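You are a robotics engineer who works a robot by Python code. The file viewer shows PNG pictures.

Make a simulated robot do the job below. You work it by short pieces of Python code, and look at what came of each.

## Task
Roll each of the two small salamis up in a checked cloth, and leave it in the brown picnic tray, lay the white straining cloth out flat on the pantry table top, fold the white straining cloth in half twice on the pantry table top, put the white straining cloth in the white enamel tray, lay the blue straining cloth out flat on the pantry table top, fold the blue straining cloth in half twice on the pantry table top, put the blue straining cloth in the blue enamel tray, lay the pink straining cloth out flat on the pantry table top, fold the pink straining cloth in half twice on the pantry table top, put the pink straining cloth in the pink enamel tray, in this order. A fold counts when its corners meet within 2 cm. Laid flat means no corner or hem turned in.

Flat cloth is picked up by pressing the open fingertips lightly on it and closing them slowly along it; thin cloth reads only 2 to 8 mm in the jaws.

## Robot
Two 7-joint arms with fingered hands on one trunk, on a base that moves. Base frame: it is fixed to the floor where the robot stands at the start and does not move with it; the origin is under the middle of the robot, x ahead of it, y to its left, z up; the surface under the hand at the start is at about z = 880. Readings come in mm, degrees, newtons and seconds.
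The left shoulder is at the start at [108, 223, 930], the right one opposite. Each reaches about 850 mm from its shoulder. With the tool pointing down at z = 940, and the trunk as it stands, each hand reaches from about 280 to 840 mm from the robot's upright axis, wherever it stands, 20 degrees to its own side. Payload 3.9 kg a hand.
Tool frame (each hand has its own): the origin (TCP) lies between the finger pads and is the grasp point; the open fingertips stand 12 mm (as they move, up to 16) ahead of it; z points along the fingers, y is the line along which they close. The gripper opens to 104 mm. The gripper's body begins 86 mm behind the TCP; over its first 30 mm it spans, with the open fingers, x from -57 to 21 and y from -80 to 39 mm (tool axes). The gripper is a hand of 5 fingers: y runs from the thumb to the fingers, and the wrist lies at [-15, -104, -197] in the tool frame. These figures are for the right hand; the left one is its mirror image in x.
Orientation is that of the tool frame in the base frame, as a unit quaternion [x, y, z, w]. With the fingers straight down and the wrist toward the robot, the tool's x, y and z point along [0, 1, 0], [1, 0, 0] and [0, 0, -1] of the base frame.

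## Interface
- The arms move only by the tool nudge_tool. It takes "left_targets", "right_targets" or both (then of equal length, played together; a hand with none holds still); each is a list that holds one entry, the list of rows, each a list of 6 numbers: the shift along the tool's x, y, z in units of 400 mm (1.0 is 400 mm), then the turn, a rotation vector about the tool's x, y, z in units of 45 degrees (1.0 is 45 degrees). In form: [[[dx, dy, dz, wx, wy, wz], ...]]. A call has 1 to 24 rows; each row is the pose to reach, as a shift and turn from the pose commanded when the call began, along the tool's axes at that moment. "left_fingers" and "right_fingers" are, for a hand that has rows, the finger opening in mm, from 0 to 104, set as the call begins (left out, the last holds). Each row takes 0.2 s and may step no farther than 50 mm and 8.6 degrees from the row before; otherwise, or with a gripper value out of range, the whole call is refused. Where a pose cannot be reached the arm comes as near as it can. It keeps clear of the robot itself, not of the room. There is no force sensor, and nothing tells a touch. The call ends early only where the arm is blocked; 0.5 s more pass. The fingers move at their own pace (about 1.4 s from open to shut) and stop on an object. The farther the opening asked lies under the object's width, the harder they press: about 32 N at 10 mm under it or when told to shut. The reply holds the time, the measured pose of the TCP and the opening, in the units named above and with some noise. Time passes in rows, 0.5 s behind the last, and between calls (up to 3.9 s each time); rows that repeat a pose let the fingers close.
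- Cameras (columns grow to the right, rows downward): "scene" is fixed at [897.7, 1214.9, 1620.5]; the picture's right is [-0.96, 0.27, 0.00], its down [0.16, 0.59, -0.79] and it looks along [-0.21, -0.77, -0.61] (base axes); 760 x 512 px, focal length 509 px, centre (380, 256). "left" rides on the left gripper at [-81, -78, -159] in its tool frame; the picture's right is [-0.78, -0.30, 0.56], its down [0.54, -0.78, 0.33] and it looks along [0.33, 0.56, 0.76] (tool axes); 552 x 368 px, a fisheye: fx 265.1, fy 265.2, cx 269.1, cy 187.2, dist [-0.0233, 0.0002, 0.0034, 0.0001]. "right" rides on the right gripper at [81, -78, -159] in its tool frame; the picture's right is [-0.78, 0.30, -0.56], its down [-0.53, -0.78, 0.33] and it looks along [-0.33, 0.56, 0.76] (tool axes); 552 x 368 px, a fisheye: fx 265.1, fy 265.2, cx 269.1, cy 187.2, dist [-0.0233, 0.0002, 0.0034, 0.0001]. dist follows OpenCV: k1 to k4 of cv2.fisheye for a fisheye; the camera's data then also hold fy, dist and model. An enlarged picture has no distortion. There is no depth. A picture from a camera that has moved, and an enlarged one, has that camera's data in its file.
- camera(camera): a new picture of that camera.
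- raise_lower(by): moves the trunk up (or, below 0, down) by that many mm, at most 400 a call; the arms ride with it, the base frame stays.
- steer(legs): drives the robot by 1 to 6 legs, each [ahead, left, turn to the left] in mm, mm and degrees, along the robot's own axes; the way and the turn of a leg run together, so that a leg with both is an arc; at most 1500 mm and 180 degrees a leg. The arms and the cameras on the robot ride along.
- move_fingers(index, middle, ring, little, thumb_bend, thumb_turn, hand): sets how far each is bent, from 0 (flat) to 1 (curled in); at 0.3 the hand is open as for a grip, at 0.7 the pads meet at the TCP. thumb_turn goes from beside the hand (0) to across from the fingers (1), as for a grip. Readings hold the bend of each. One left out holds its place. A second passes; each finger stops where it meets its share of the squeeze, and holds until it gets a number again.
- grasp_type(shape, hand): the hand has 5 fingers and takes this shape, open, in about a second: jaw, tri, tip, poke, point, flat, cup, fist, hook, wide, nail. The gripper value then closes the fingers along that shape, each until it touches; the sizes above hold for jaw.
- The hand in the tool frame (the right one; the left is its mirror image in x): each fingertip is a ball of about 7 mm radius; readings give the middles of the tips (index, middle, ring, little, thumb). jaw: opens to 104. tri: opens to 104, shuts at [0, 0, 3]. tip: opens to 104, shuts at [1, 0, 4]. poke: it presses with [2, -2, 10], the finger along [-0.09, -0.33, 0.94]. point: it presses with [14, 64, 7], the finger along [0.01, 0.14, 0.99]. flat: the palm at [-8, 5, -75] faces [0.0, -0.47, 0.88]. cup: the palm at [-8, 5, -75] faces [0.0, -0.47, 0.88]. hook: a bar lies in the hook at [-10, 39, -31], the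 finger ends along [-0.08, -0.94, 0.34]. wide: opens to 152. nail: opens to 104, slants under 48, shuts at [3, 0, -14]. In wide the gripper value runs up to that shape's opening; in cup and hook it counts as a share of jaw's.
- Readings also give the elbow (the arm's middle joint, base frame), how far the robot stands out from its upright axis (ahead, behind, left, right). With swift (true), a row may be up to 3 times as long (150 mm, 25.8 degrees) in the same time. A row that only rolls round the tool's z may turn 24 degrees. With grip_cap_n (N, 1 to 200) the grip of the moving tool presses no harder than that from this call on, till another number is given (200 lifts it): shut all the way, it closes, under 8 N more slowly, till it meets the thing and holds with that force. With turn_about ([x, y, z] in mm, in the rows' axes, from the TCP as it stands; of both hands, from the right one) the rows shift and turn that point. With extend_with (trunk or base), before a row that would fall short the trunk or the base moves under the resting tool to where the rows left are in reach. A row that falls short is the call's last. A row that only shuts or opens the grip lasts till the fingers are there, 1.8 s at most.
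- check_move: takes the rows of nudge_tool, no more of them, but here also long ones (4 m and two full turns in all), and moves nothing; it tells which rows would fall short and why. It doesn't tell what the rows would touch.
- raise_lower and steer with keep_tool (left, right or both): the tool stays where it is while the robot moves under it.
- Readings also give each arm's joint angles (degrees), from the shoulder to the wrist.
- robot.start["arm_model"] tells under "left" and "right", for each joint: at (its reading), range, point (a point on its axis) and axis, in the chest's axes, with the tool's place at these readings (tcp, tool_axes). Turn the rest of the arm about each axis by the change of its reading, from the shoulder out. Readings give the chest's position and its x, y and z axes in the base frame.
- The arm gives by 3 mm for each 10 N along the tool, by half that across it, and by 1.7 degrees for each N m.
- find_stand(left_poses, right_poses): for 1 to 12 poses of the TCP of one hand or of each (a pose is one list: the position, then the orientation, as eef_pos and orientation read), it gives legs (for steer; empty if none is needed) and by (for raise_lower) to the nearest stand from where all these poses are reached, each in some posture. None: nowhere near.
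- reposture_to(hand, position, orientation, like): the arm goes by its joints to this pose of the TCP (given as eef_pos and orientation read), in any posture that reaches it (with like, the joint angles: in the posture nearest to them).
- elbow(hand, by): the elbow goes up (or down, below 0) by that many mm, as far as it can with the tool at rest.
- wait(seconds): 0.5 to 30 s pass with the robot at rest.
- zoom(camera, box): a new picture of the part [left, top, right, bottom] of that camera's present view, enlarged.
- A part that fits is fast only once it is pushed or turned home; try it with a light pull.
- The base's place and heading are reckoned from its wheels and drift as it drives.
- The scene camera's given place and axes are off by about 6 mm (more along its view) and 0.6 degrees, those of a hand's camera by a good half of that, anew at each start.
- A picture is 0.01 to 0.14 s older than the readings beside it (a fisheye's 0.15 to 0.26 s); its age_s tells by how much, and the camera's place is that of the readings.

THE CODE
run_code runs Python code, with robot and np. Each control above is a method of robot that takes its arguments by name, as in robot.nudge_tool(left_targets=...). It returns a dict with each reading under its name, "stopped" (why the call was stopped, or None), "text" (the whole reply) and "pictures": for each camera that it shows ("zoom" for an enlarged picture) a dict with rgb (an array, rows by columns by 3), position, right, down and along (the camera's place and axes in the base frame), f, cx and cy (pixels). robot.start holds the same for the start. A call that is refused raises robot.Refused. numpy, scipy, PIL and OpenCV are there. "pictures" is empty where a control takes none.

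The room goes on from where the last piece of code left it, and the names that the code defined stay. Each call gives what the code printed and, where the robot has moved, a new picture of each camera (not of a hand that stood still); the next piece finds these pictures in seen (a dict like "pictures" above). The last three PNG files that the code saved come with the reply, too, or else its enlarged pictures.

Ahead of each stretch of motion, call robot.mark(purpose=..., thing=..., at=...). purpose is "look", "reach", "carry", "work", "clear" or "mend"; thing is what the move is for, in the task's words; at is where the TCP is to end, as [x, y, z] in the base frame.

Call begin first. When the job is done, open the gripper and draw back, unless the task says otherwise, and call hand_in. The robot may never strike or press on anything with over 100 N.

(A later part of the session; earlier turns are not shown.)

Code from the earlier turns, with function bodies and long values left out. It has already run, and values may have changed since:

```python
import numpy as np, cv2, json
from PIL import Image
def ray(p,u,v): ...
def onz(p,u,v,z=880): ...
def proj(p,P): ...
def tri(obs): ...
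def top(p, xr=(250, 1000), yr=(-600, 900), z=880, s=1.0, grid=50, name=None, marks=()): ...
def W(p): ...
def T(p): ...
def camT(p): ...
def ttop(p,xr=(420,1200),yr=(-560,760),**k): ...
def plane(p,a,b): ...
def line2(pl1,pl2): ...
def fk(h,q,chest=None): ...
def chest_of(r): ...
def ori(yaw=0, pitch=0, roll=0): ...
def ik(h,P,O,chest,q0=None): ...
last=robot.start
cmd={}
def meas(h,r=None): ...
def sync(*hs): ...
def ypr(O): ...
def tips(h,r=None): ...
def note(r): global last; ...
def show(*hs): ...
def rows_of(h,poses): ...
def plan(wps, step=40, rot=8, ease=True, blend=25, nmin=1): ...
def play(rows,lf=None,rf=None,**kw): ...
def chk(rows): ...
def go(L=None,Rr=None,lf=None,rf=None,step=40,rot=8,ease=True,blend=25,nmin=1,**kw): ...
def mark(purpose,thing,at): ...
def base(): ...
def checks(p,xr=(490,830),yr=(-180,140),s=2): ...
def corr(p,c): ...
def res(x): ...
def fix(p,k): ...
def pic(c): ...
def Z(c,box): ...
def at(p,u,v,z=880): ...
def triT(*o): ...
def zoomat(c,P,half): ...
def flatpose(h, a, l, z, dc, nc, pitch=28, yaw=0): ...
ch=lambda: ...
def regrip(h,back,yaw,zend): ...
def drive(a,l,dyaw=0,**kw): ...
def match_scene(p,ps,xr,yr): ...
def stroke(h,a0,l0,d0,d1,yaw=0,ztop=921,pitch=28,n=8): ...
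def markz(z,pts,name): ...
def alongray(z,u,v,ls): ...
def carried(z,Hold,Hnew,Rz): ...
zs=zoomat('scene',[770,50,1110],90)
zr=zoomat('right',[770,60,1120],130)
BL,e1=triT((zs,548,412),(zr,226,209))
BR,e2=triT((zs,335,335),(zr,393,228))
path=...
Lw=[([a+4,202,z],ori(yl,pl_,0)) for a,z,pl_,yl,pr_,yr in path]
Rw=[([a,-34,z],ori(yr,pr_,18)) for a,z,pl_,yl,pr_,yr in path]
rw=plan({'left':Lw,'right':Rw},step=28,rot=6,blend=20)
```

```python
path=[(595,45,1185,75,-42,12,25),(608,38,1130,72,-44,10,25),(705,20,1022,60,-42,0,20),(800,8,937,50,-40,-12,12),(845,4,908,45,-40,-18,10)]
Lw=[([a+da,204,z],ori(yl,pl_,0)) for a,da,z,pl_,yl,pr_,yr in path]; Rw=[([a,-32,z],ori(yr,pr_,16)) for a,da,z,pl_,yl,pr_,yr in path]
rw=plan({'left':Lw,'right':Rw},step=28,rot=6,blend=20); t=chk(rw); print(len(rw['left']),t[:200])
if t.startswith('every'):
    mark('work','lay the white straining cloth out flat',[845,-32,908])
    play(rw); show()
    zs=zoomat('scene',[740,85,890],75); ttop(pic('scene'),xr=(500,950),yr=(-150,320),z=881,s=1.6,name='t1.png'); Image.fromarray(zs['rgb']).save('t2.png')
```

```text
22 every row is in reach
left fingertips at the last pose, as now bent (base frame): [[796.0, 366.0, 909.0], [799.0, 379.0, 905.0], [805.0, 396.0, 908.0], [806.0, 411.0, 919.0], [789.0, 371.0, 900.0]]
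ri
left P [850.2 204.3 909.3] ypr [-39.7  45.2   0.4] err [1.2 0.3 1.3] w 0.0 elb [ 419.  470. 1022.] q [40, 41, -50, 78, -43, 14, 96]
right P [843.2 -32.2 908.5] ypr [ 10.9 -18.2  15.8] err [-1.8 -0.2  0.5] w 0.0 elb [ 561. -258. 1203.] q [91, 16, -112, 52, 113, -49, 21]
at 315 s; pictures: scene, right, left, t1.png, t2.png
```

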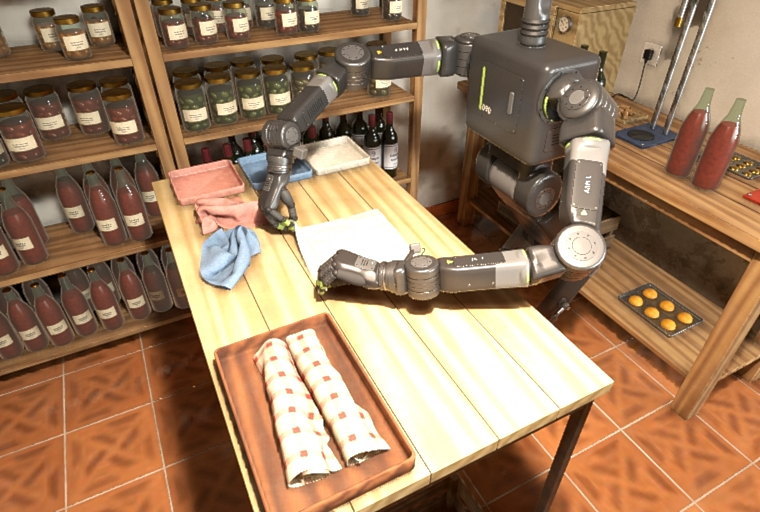

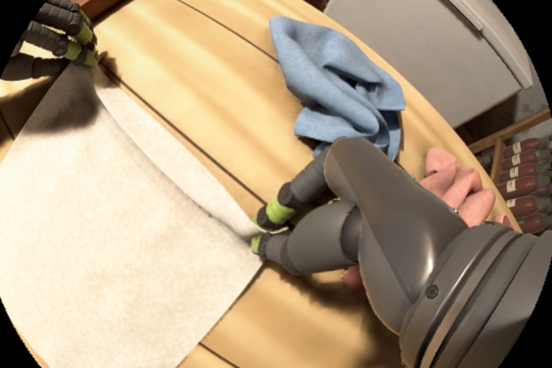

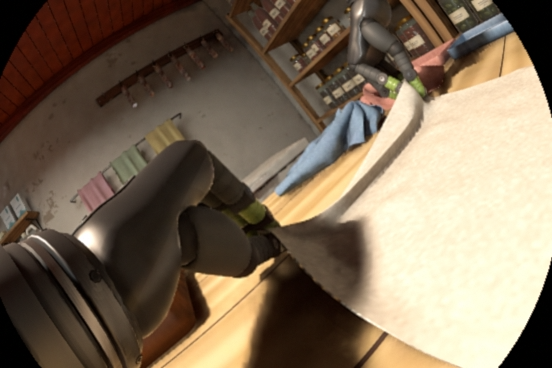

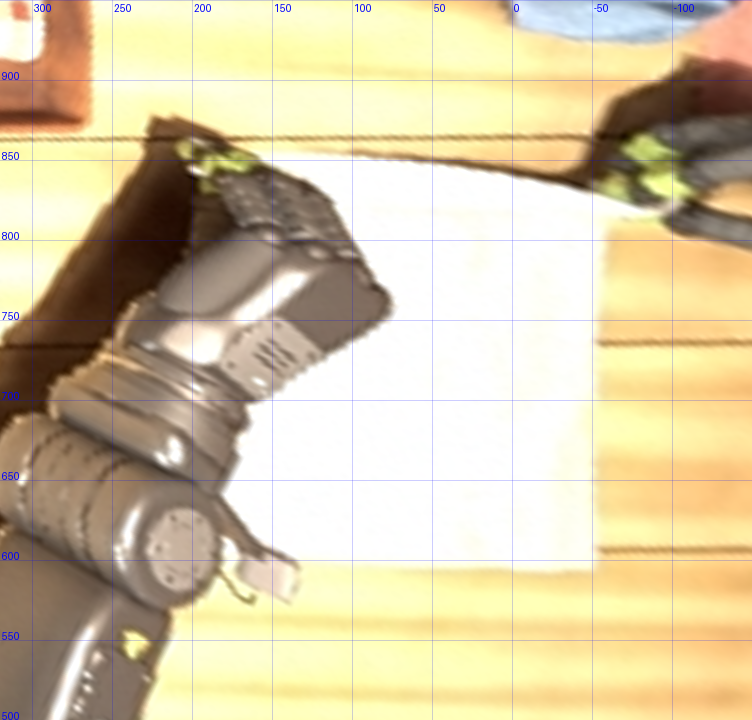

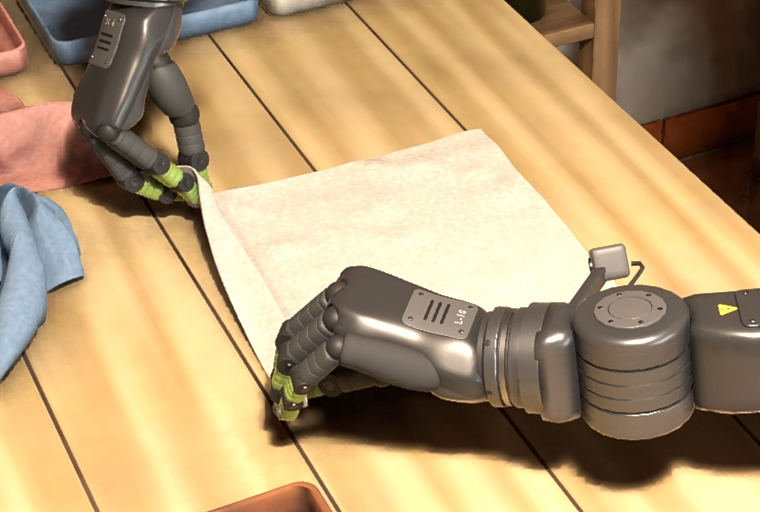

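```python
mark('clear','white straining cloth',[800,-110,990])
go(L=[([852,206,903],ori(-40,42,0))],Rr=[([847,-33,902],ori(10,-18,12))],lf=24,rf=28,nmin=2)
go(L=[([866,232,912],ori(-38,38,0)),([850,270,965],ori(-30,25,0)),([790,280,1010],ori(-20,8,0))],Rr=[([862,-55,915],ori(10,-14,10)),([860,-80,965],ori(12,-5,5)),([800,-100,1010],ori(15,2,0))],step=25,blend=10); show()
pl=pic('left');pr=pic('right');ps=pic('scene'); zs=zoomat('scene',[735,85,885],70)
ttop(pr,xr=(540,940),yr=(-120,290),z=881,s=1.8,name='t1.png');ttop(pl,xr=(540,940),yr=(-120,290),z=881,s=1.8,name='t2.png'); Image.fromarray(zs['rgb']).save('t3.png')
```

```text
left P [ 791.3  281.6 1010.4] ypr [-20.    8.2   0.6] err [1.3 1.6 0.4] w 24.4 elb [ 441.  527. 1233.] q [100, 57, -105, 101, 68, -42, 36]
right P [ 799.3 -102.  1010.7] ypr [15.7  1.6  0.2] err [-0.7 -2.   0.7] w 28.4 elb [ 504. -361. 1302.] q [112, 36, -122, 96, 73, -43, 56]
at 320 s; pictures: scene, right, left, t1.png, t2.png, t3.png
```

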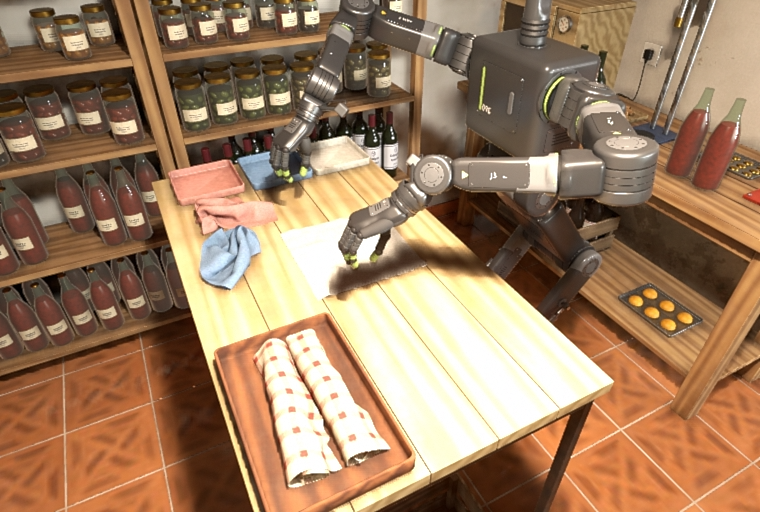

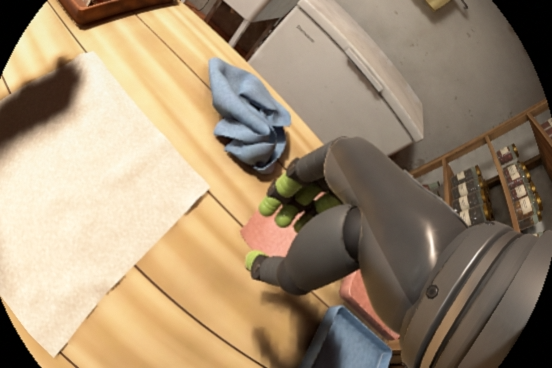

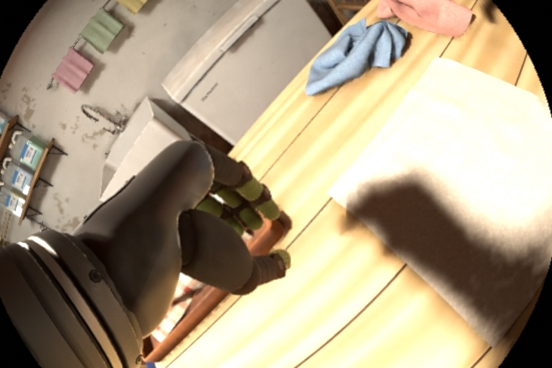

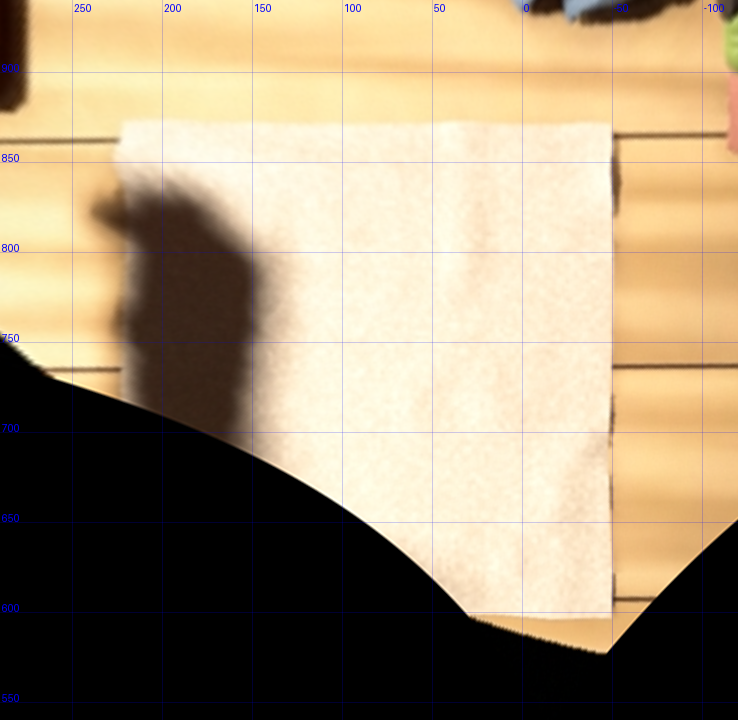

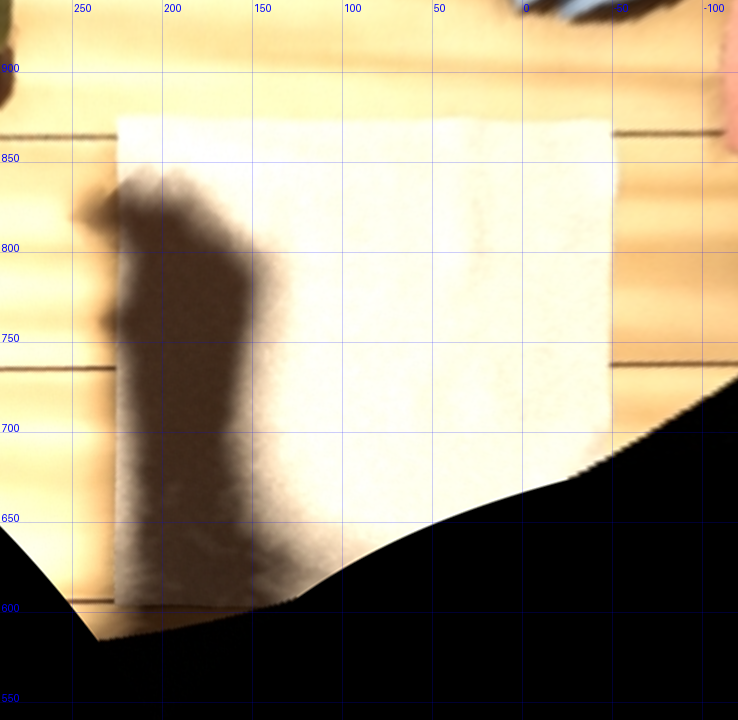

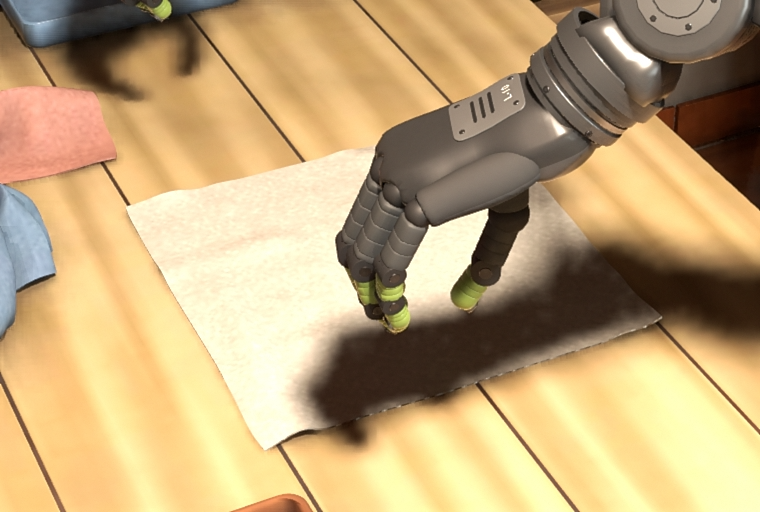

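```python
mark('reach','white straining cloth',[735,-26,892])
rw=plan({'left':[([750,215,950],ori(-6,1.5)),([738,199,920],ori(-4,1.5))],'right':[([745,-40,950],ori(6,1.5)),([735,-25,920],ori(4,1.5))]},step=32,blend=15); print(chk(rw)); play(rw,lf=38,rf=38); show()
pl=pic('left');pr=pic('right')
ttop(pr,xr=(570,900),yr=(-90,260),z=881,s=2.2,name='t1.png',marks=tips('right'));ttop(pl,xr=(570,900),yr=(-90,260),z=881,s=2.2,name='t2.png',marks=tips('left')); print(tips('left').round(1),tips('right').round(1))
```

```text
every row is in reach
left fingertips at the last pose, as now bent (base frame): [[704.0, 340.0, 917.0], [702.0, 357.0, 917.0], [701.0, 374.0, 921.0], [699.0, 389.0, 933.0], [665.0, 341.0, 917.0]]
right fingertips at the last pose, as now bent (base frame): [[743.0, 132.0, 917.0], [748.0, 116.0, 917.0], [753.0, 99.0, 921.0], [758.0, 85.0, 933.0], [703.0, 114.0, 917.0]]
left P [740.  200.  920.5] ypr [-4.   1.6  0.2] err [2.  1.  0.5] w 37.5 elb [ 491.  477. 1202.] q [90, 44, -106, 110, 44, -61, 78]
right P [734.8 -25.9 918.9] ypr [ 4.9  1.2 -0.1] err [-0.2 -0.9 -1.1] w 37.2 elb [ 546. -305. 1257.] q [102, 25, -121, 106, 48, -58, 96]
[[765.5 192.2 916.6]
 [767.  209.2 917.2]
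 [769.2 225.3 921.3]
 [770.5 241.2 933.9]
 [713.5 201.8 916.4]] [[760.3 -18.4 915.6]
 [761.6 -35.  915.1]
 [763.3 -51.8 919.1]
 [766.  -66.4 931.7]
 [707.5 -28.2 916.1]]
at 322 s; pictures: scene, right, left, t1.png, t2.png
```

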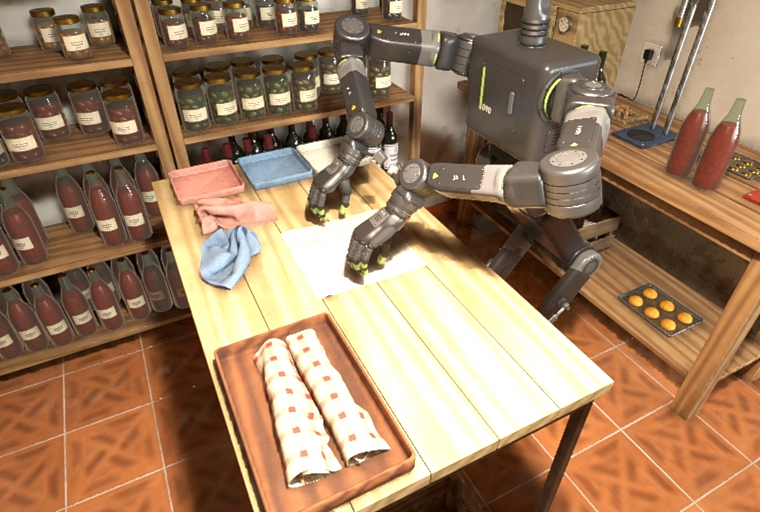

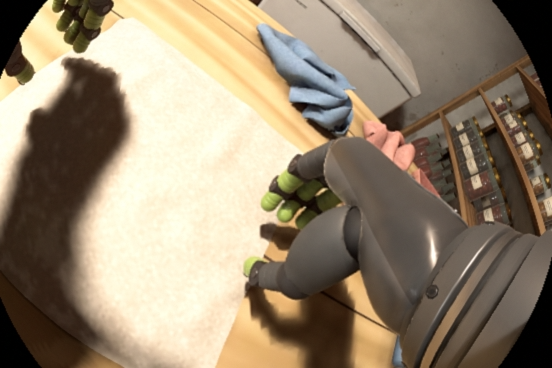

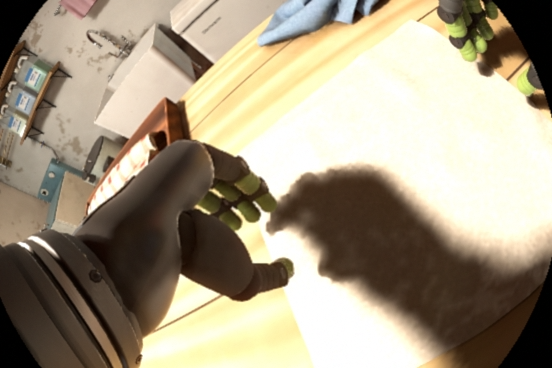

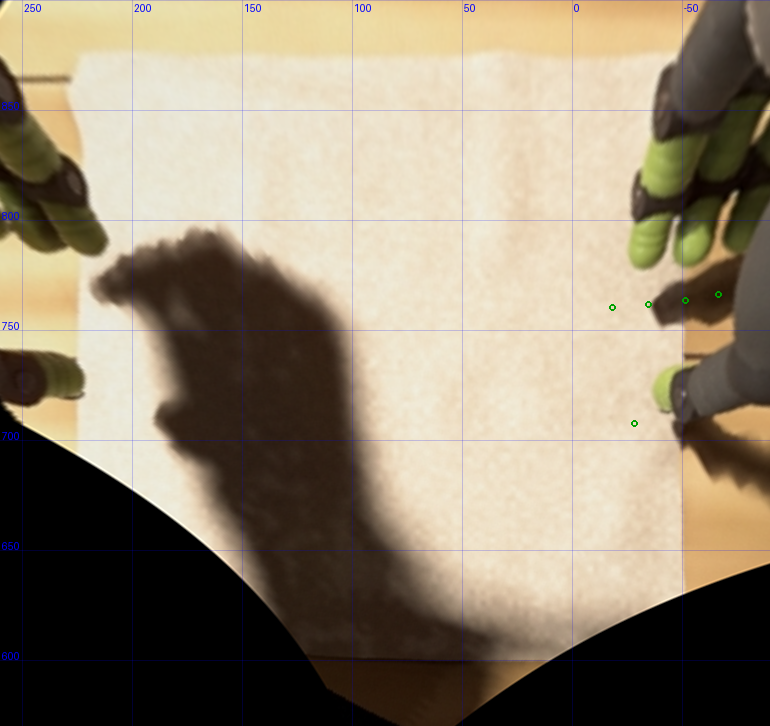

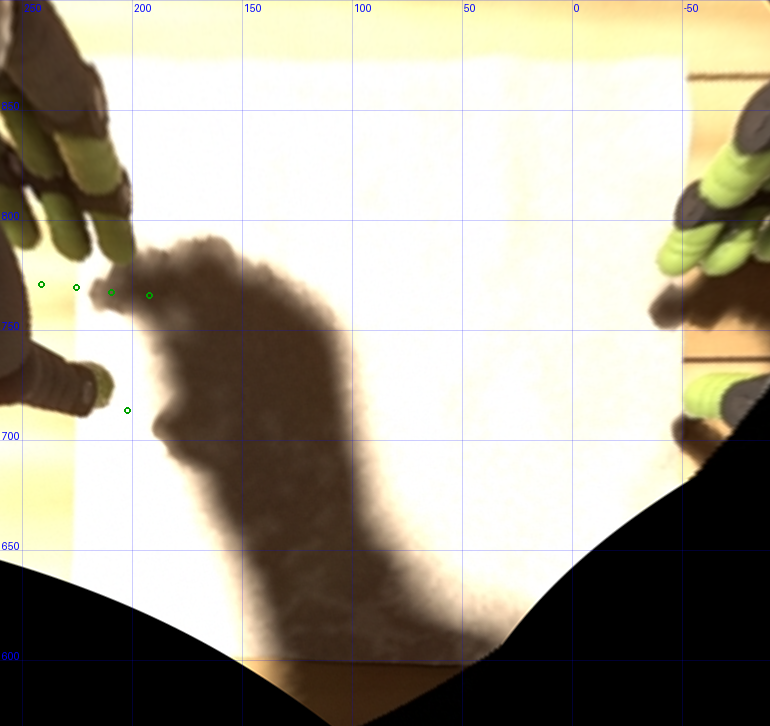

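```python
mark('work','fold the white straining cloth in half',[735,-25,892])
go(L=[([736.5,198,888.8],ori(-4,1.5))],Rr=[([735.8,-24,890.2],ori(4,1.5))],step=12); show(); print(tips('left').round(1),tips('right').round(1))
go(L=[cmd['left']],Rr=[cmd['right']],lf=15,rf=15,grip_cap_n=12); print(tips('left').round(1),tips('right').round(1))
z1=zoomat('right',meas('right')[0],55); z2=zoomat('left',meas('left')[0],55); z3=zoomat('scene',[735,85,885],70)
```

```text
left P [738.5 200.4 892.3] ypr [-4.   1.8  0. ] err [2.  2.4 3.5] w 37.8 elb [ 494.  476. 1182.] q [86, 44, -107, 108, 40, -59, 80]
right P [733.  -25.1 893. ] ypr [ 4.9  1.3 -0. ] err [-2.8 -1.1  2.8] w 37.9 elb [ 548. -305. 1236.] q [98, 24, -122, 104, 45, -57, 97]
[[763.9 192.6 888.5]
 [765.5 209.7 889. ]
 [767.7 225.7 893.1]
 [768.9 241.7 905.6]
 [712.9 202.7 887.9]] [[758.5 -17.7 889.8]
 [759.9 -34.2 889.2]
 [761.5 -51.  893.2]
 [764.2 -65.6 905.8]
 [706.9 -27.8 889.6]]
[[747.9 192.7 889.6]
 [751.6 209.2 889.8]
 [752.1 225.7 890.9]
 [754.6 241.5 903.3]
 [733.3 198.5 892.1]] [[744.6 -17.2 889.5]
 [749.3 -34.7 888.3]
 [749.2 -51.3 890.1]
 [752.  -66.7 904. ]
 [729.6 -24.  892. ]]
at 325 s; pictures: scene, right, left, 537_zoom.png, 539_zoom.png, 541_zoom.png
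```

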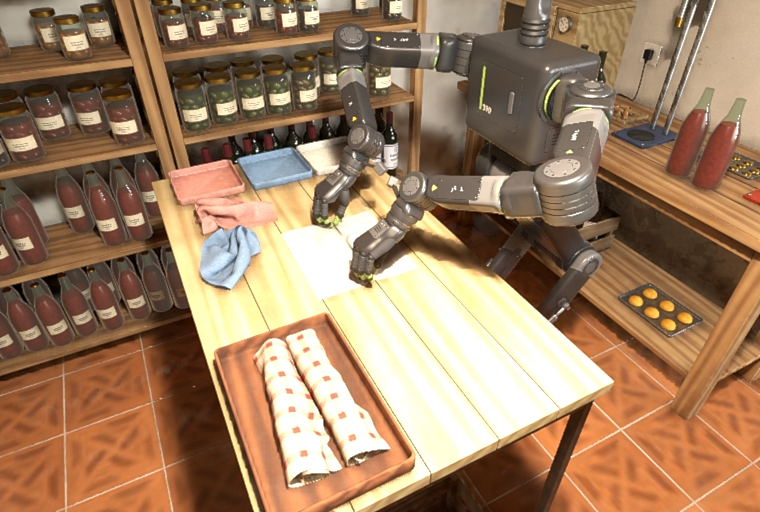

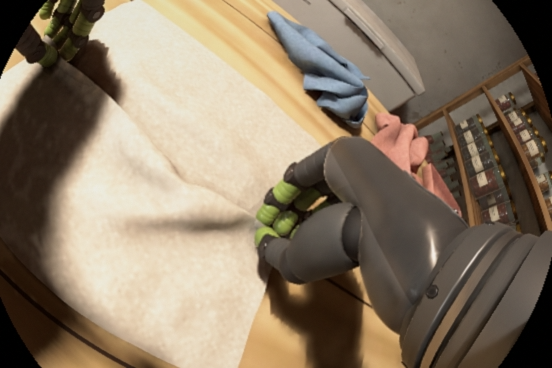

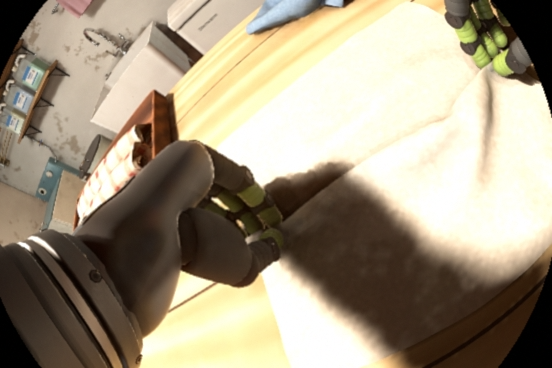

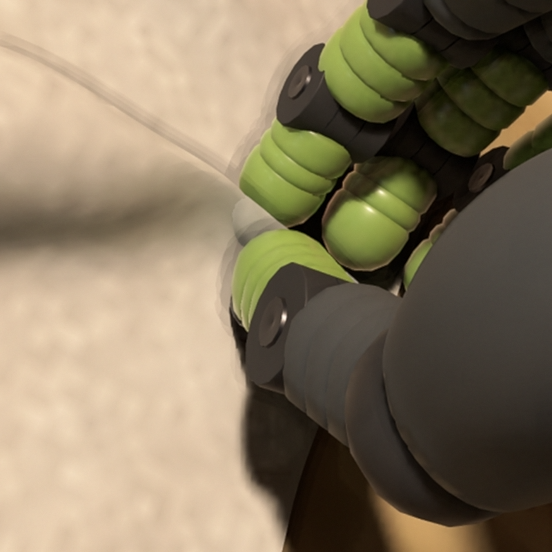

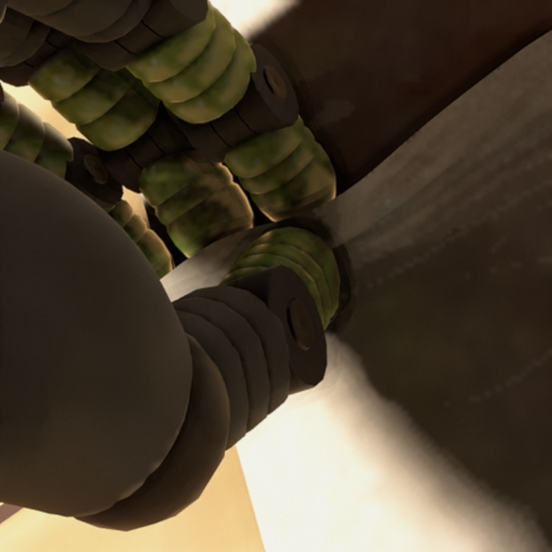

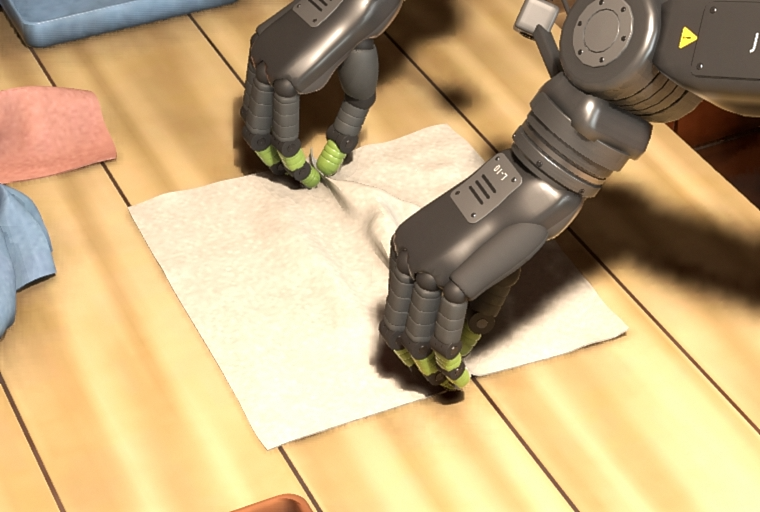

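```python
def cor(z,uvs,zz=881.5): return np.array([at(z,u,v,zz)[:2] for u,v in uvs]).round(1)
print('before',cor(zs,[(662,319),(267,449),(127,207)])); print('now',cor(z3,[(627,328),(270,449),(129,207),(446,124)]))
mark('mend','fold the white straining cloth in half',[736,-25,892])
go(L=[([737,198,898],ori(-4,-1.5))],Rr=[([737,-24,899],ori(4,-1.5))],lf=38,rf=38,nmin=2)
go(L=[([736.5,198,890],ori(-4,-2))],Rr=[([738,-24,891.3],ori(4,-2))],step=12); show(); print(tips('left').round(1),tips('right').round(1))
z4=zoomat('scene',[735,85,885],70)
go(L=[cmd['left']],Rr=[cmd['right']],lf=15,rf=15,grip_cap_n=12); print(tips('left').round(1),tips('right').round(1))
z1=zoomat('right',meas('right')[0],55); z3=zoomat('scene',[735,85,885],70)
Image.fromarray(z4['rgb']).save('t1.png');Image.fromarray(z1['rgb']).save('t2.png');Image.fromarray(z3['rgb']).save('t3.png')
```

```text
before [[600.4 223.7]
 [870.2 224.8]
 [865.9 -50.7]]
now [[625.  221.6]
 [868.6 225.6]
 [864.7 -50.1]
 [622.6 -47.5]]
left P [738.  199.3 893.6] ypr [-4.  -1.3  0.4] err [1.5 1.3 3.6] w 34.4 elb [ 498.  470. 1191.] q [88, 42, -108, 106, 45, -59, 77]
right P [736.2 -24.9 894.4] ypr [ 4.8 -2.1 -0. ] err [-1.8 -0.9  3.1] w 37.7 elb [ 548. -295. 1246.] q [99, 24, -122, 101, 51, -55, 93]
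[[763.5 191.6 889.4]
 [764.7 208.6 888.7]
 [767.3 223.5 892.7]
 [769.3 240.3 905.3]
 [711.2 200.9 891.3]] [[760.7 -17.7 889.5]
 [761.8 -32.9 889.2]
 [764.9 -50.  893.1]
 [769.7 -64.7 905. ]
 [708.7 -27.2 892.1]]
[[747.7 192.3 889.6]
 [751.9 209.9 890. ]
 [750.6 225.6 891.7]
 [752.8 241.3 904.8]
 [731.1 200.4 892.2]] [[745.2 -19.8 889.2]
 [747.5 -36.5 889.1]
 [748.9 -53.5 889.9]
 [752.5 -68.3 902.9]
 [731.7 -25.3 893.1]]
at 329 s; pictures: scene, right, left, t1.png, t2.png, t3.png
```

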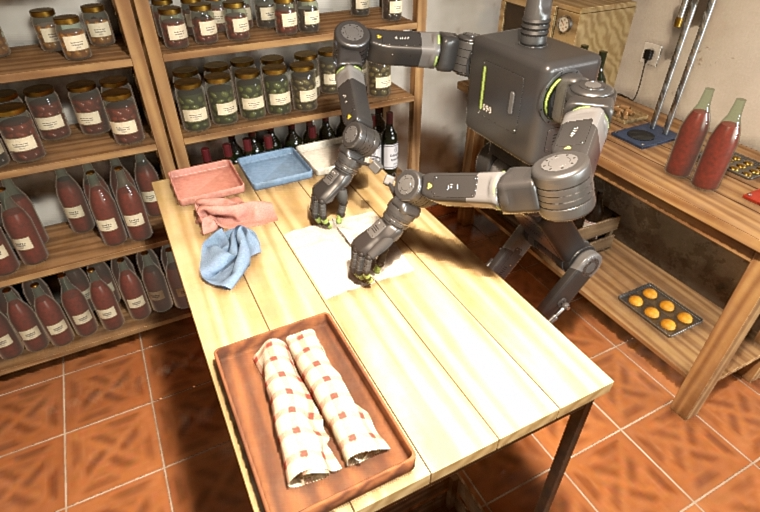

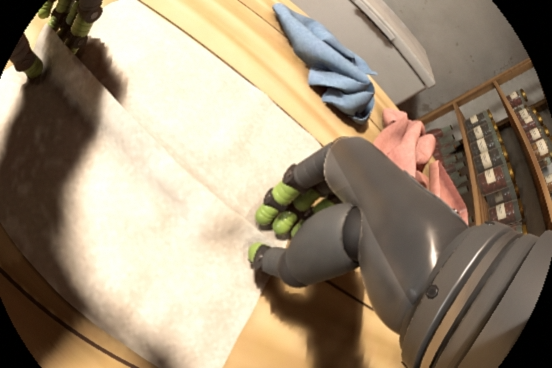

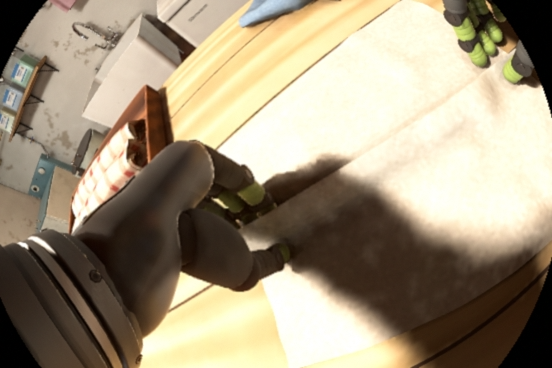

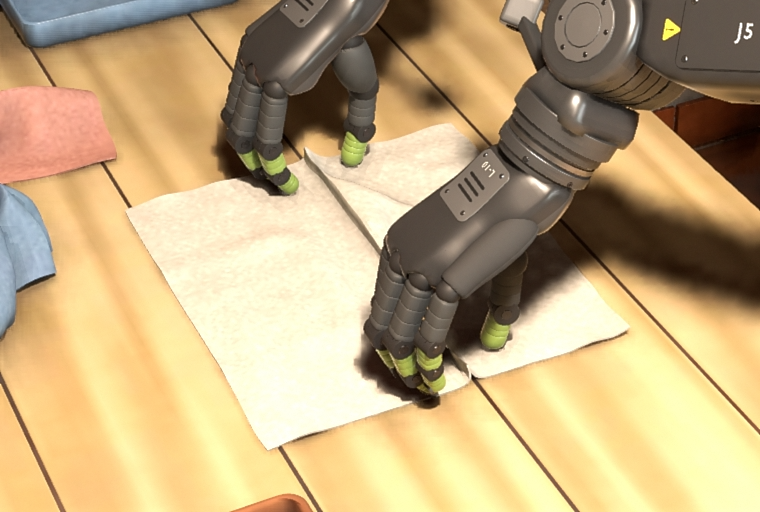

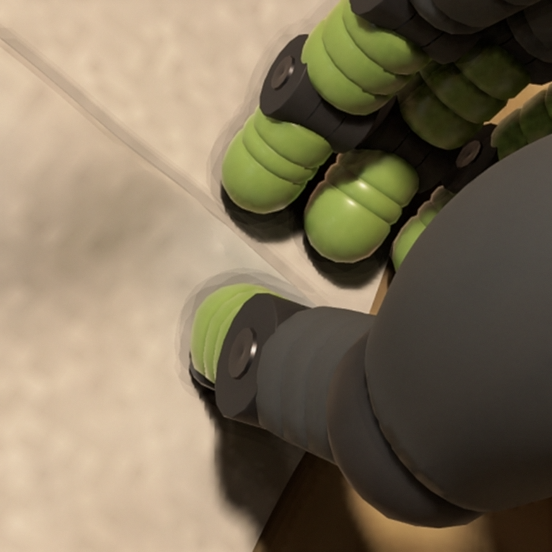

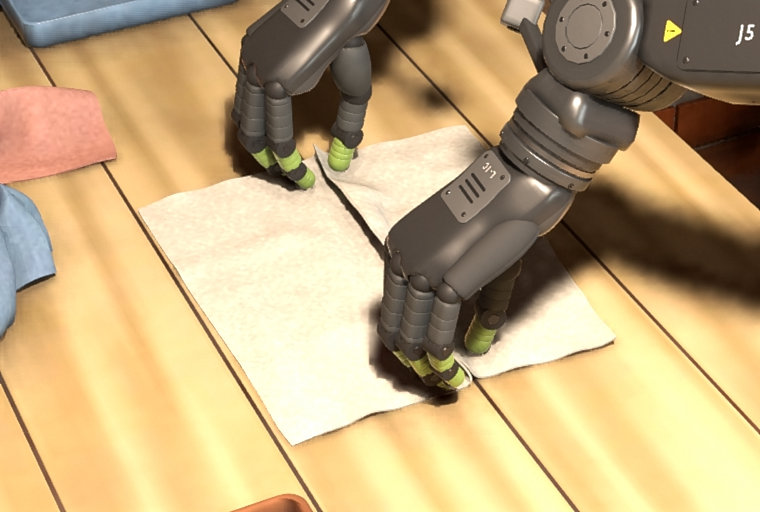

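```python
print('open',cor(z4,[(629,327),(268,449),(126,211)])); print('now',cor(z3,[(614,341),(294,444),(138,210),(467,125)]))
z5=zoomat('scene',[735,215,890],16); z6=zoomat('scene',[735,-35,890],16); z7=zoomat('left',[735,-35,890],25)
```

```text
open [[623.3 221.3]
 [869.7 225.1]
 [868.  -46.4]]
now [[638.9 229.2]
 [854.5 227.9]
 [860.3 -43.8]
 [609.4 -39.3]]
at 329 s; pictures: 554_zoom.png, 556_zoom.png, 558_zoom.png
```

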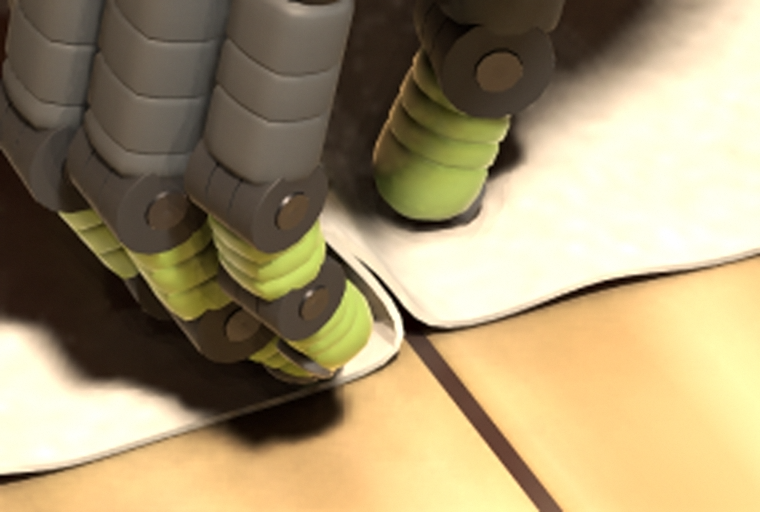

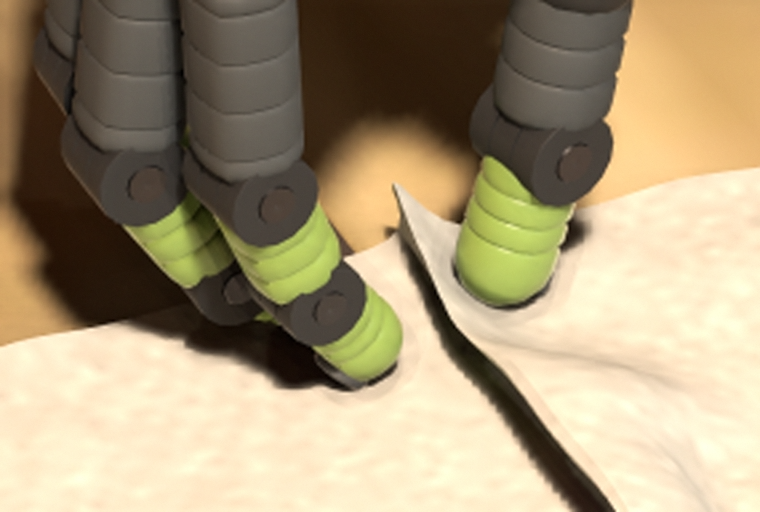

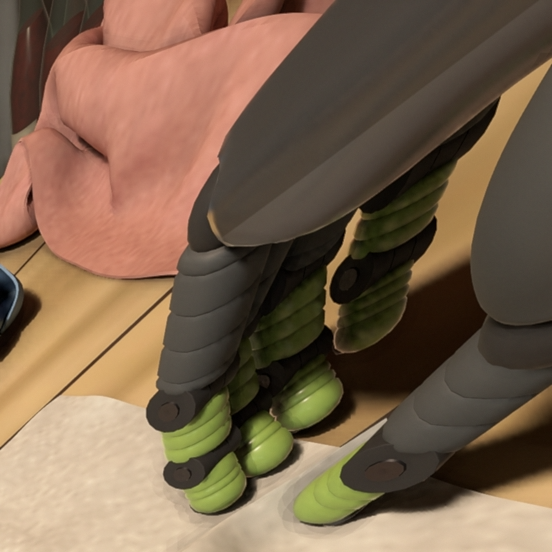

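```python
show('left','right')
zoomat('scene',(735,90,885),90)
zoomat('left',(736,198,890),70)
zoomat('right',(736,-24,890),70)
```

```text
left P [739.  199.5 892.7] ypr [-4.  -1.4  0.4] err [2.5 1.5 2.7] w 11.0 elb [ 498.  470. 1191.] q [88, 42, -108, 106, 45, -59, 77]
right P [735.5 -26.3 891.8] ypr [ 4.8 -2.2  0.1] err [-2.5 -2.3  0.5] w 13.5 elb [ 548. -296. 1246.] q [99, 24, -122, 101, 51, -55, 93]
at 329 s; pictures: 560_zoom.png, 562_zoom.png, 564_zoom.png
```

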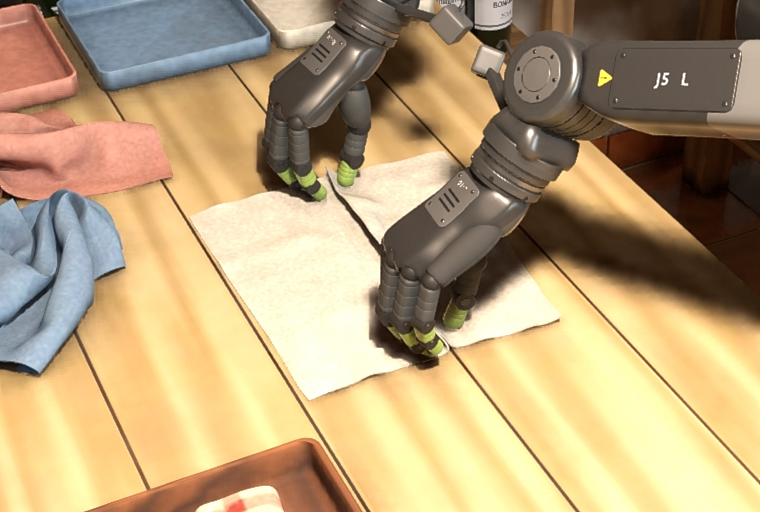

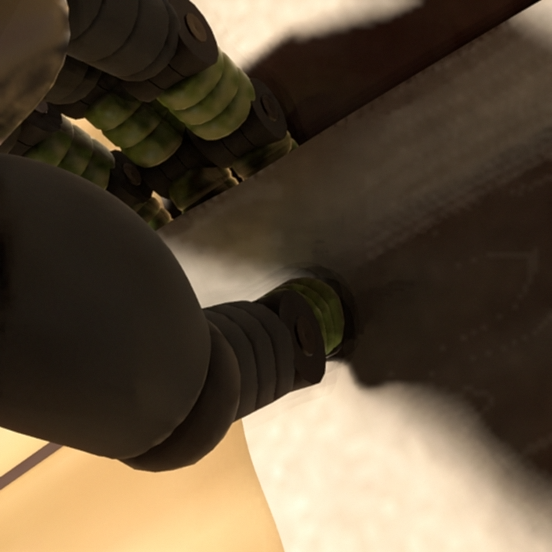

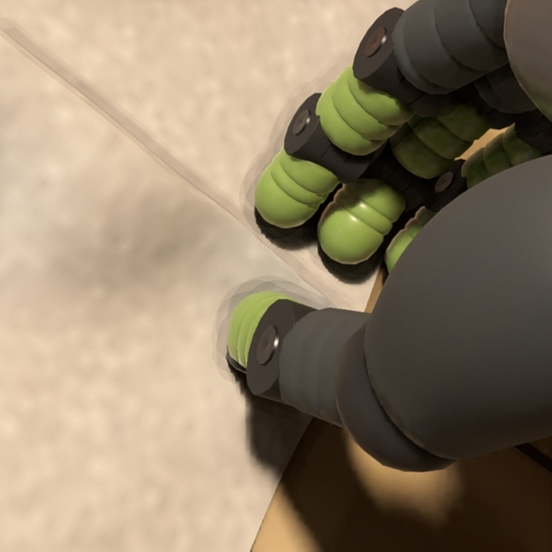

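```python
print(tips('left')); print(tips('right'))
z1=zoomat('scene',(740,225,885),45)
z2=zoomat('scene',(735,-40,885),45)
pl=pic('left'); 
from PIL import Image
Image.fromarray(pl['rgb']).resize((1104,736)).save('l.png')
Image.fromarray(z1['rgb']).save('z1.png'); Image.fromarray(z2['rgb']).save('z2.png')
```

```text
[[747.74330033 192.25789573 889.62015572]
 [751.90654595 209.90582123 889.97808232]
 [750.55180015 225.62893361 891.65391072]
 [752.79250945 241.31405078 904.84543532]
 [731.13702165 200.43236031 892.200783  ]]
[[745.23683913 -19.83755174 889.21296642]
 [747.52300993 -36.50517046 889.05834037]
 [748.86831188 -53.45305701 889.94112253]
 [752.51551978 -68.31732122 902.94041189]
 [731.68299633 -25.28551849 893.14654033]]
at 329 s; pictures: l.png, z1.png, z2.png
```

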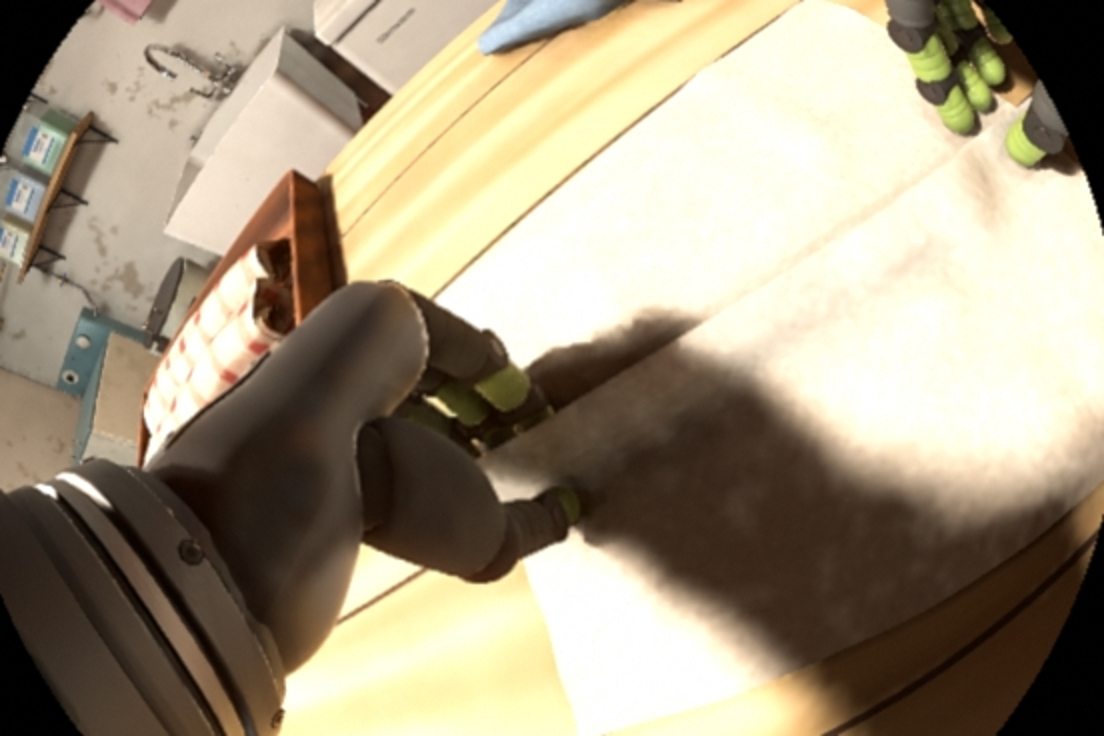

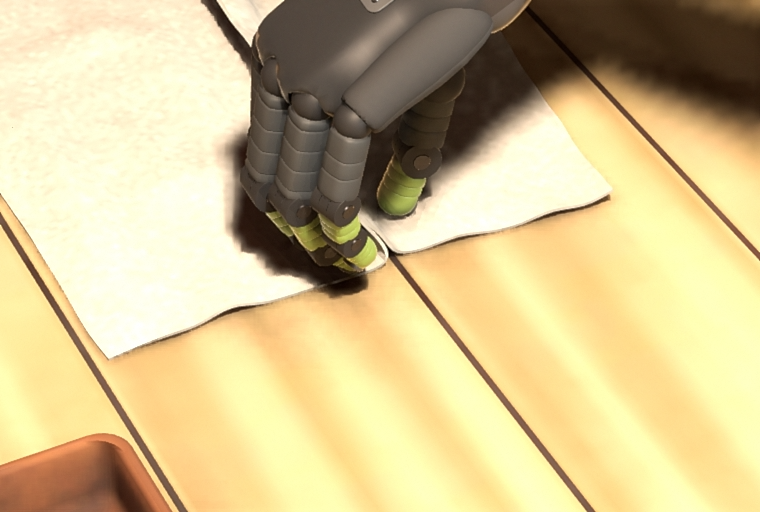

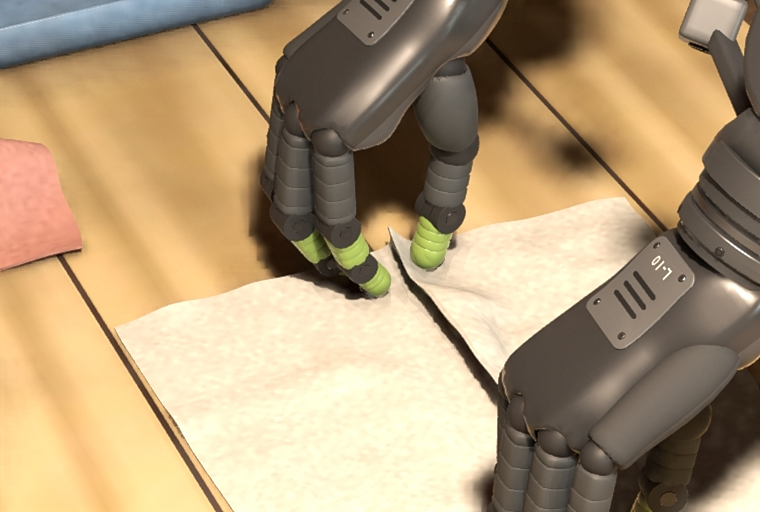

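```python
mark('mend','white straining cloth',(726.5,198,891))
go(L=[((726.5,198,891),ori(-4,4))],lf=45,nmin=3)
show('left')
z=zoomat('scene',(735,90,885),75)
print(tips('left'))
```

```text
left P [728.3 199.7 895. ] ypr [-3.9  3.8  0.5] err [1.8 1.7 4. ] w 45.5 elb [ 492.  481. 1182.] q [86, 45, -107, 111, 35, -60, 83]
[[758.33924132 191.93355658 893.49345768]
 [759.14303724 208.52467095 892.70679648]
 [759.83916219 224.07909432 896.92050313]
 [762.47994645 240.53666327 908.98676531]
 [699.67787726 201.40841189 891.1629035 ]]
at 330 s; pictures: scene, left, 572_zoom.png
```

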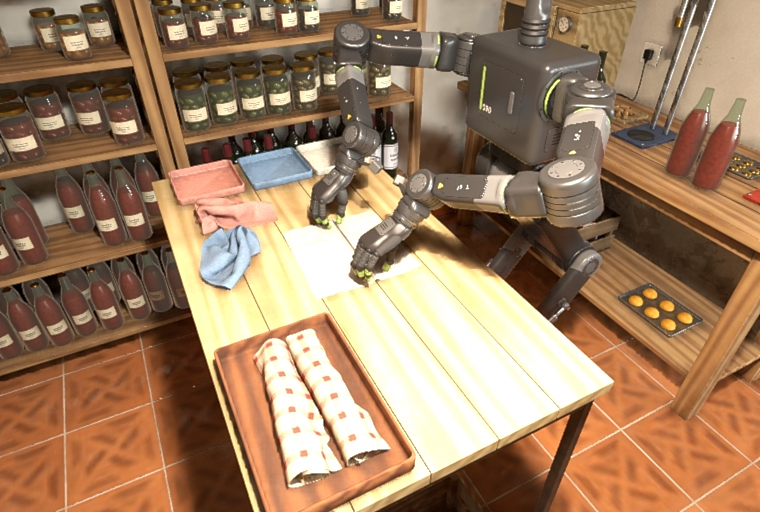

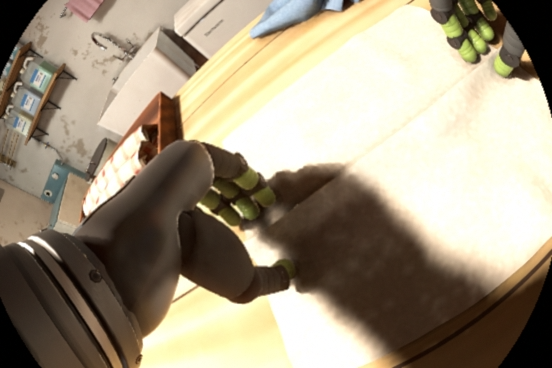

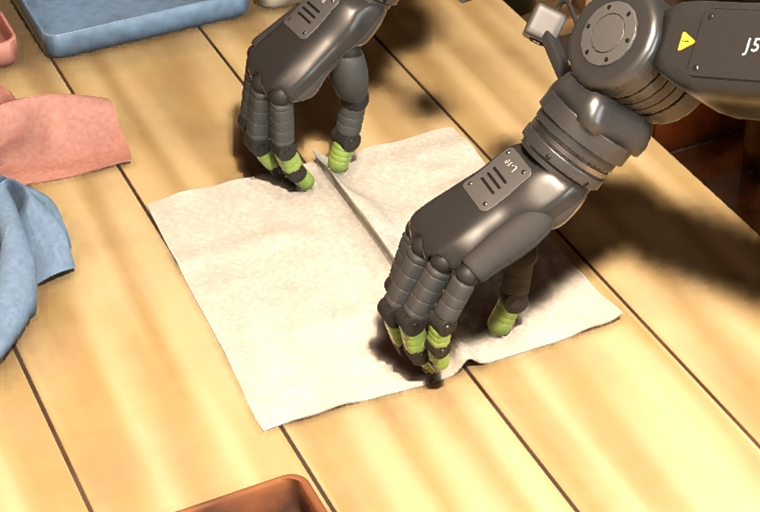

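```python
print(cor(z,[(621,316),(264,429),(149,205),(452,127),(470,365),(318,160)]))
z1=zoomat('scene',(735,225,885),45)
print(cor(z1,[(380,256)]))
```

```text
[[615.  222.5]
 [873.4 219.8]
 [860.  -49.9]
 [612.  -45.5]
 [729.9 222.4]
 [724.8 -49.4]]
[[733.2 221.3]]
at 330 s; pictures: 575_zoom.png
```

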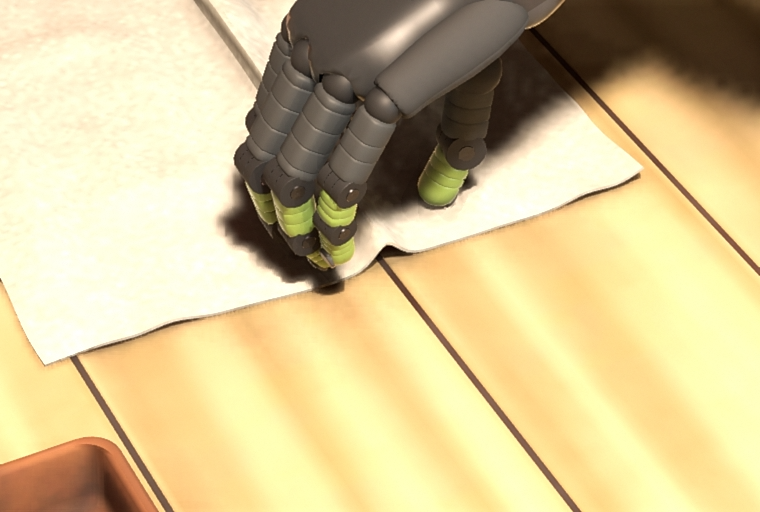

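```python
mark('mend','white straining cloth',(748.5,198,890))
go(L=[((729,198,902),ori(-4,2))],nmin=1)
go(L=[((748.5,198,901),ori(-4,-2)),((748.5,198,890),ori(-4,-2))],lf=33,step=12,blend=4)
show('left'); print(tips('left'))
z=zoomat('scene',(735,90,885),75)
z1=zoomat('scene',(735,225,885),45)
```

```text
left P [750.2 199.6 892.7] ypr [-4.  -1.3  0.5] err [1.7 1.6 2.7] w 33.0 elb [ 505.  469. 1194.] q [88, 41, -108, 103, 47, -57, 75]
[[772.52475899 191.1236231  887.99979459]
 [773.73622802 210.29103651 887.46818755]
 [776.65046686 224.68238494 892.35043113]
 [778.66847579 240.97603184 904.67498835]
 [725.76963328 200.36627436 889.36420592]]
at 332 s; pictures: scene, left, 579_zoom.png, 581_zoom.png
```

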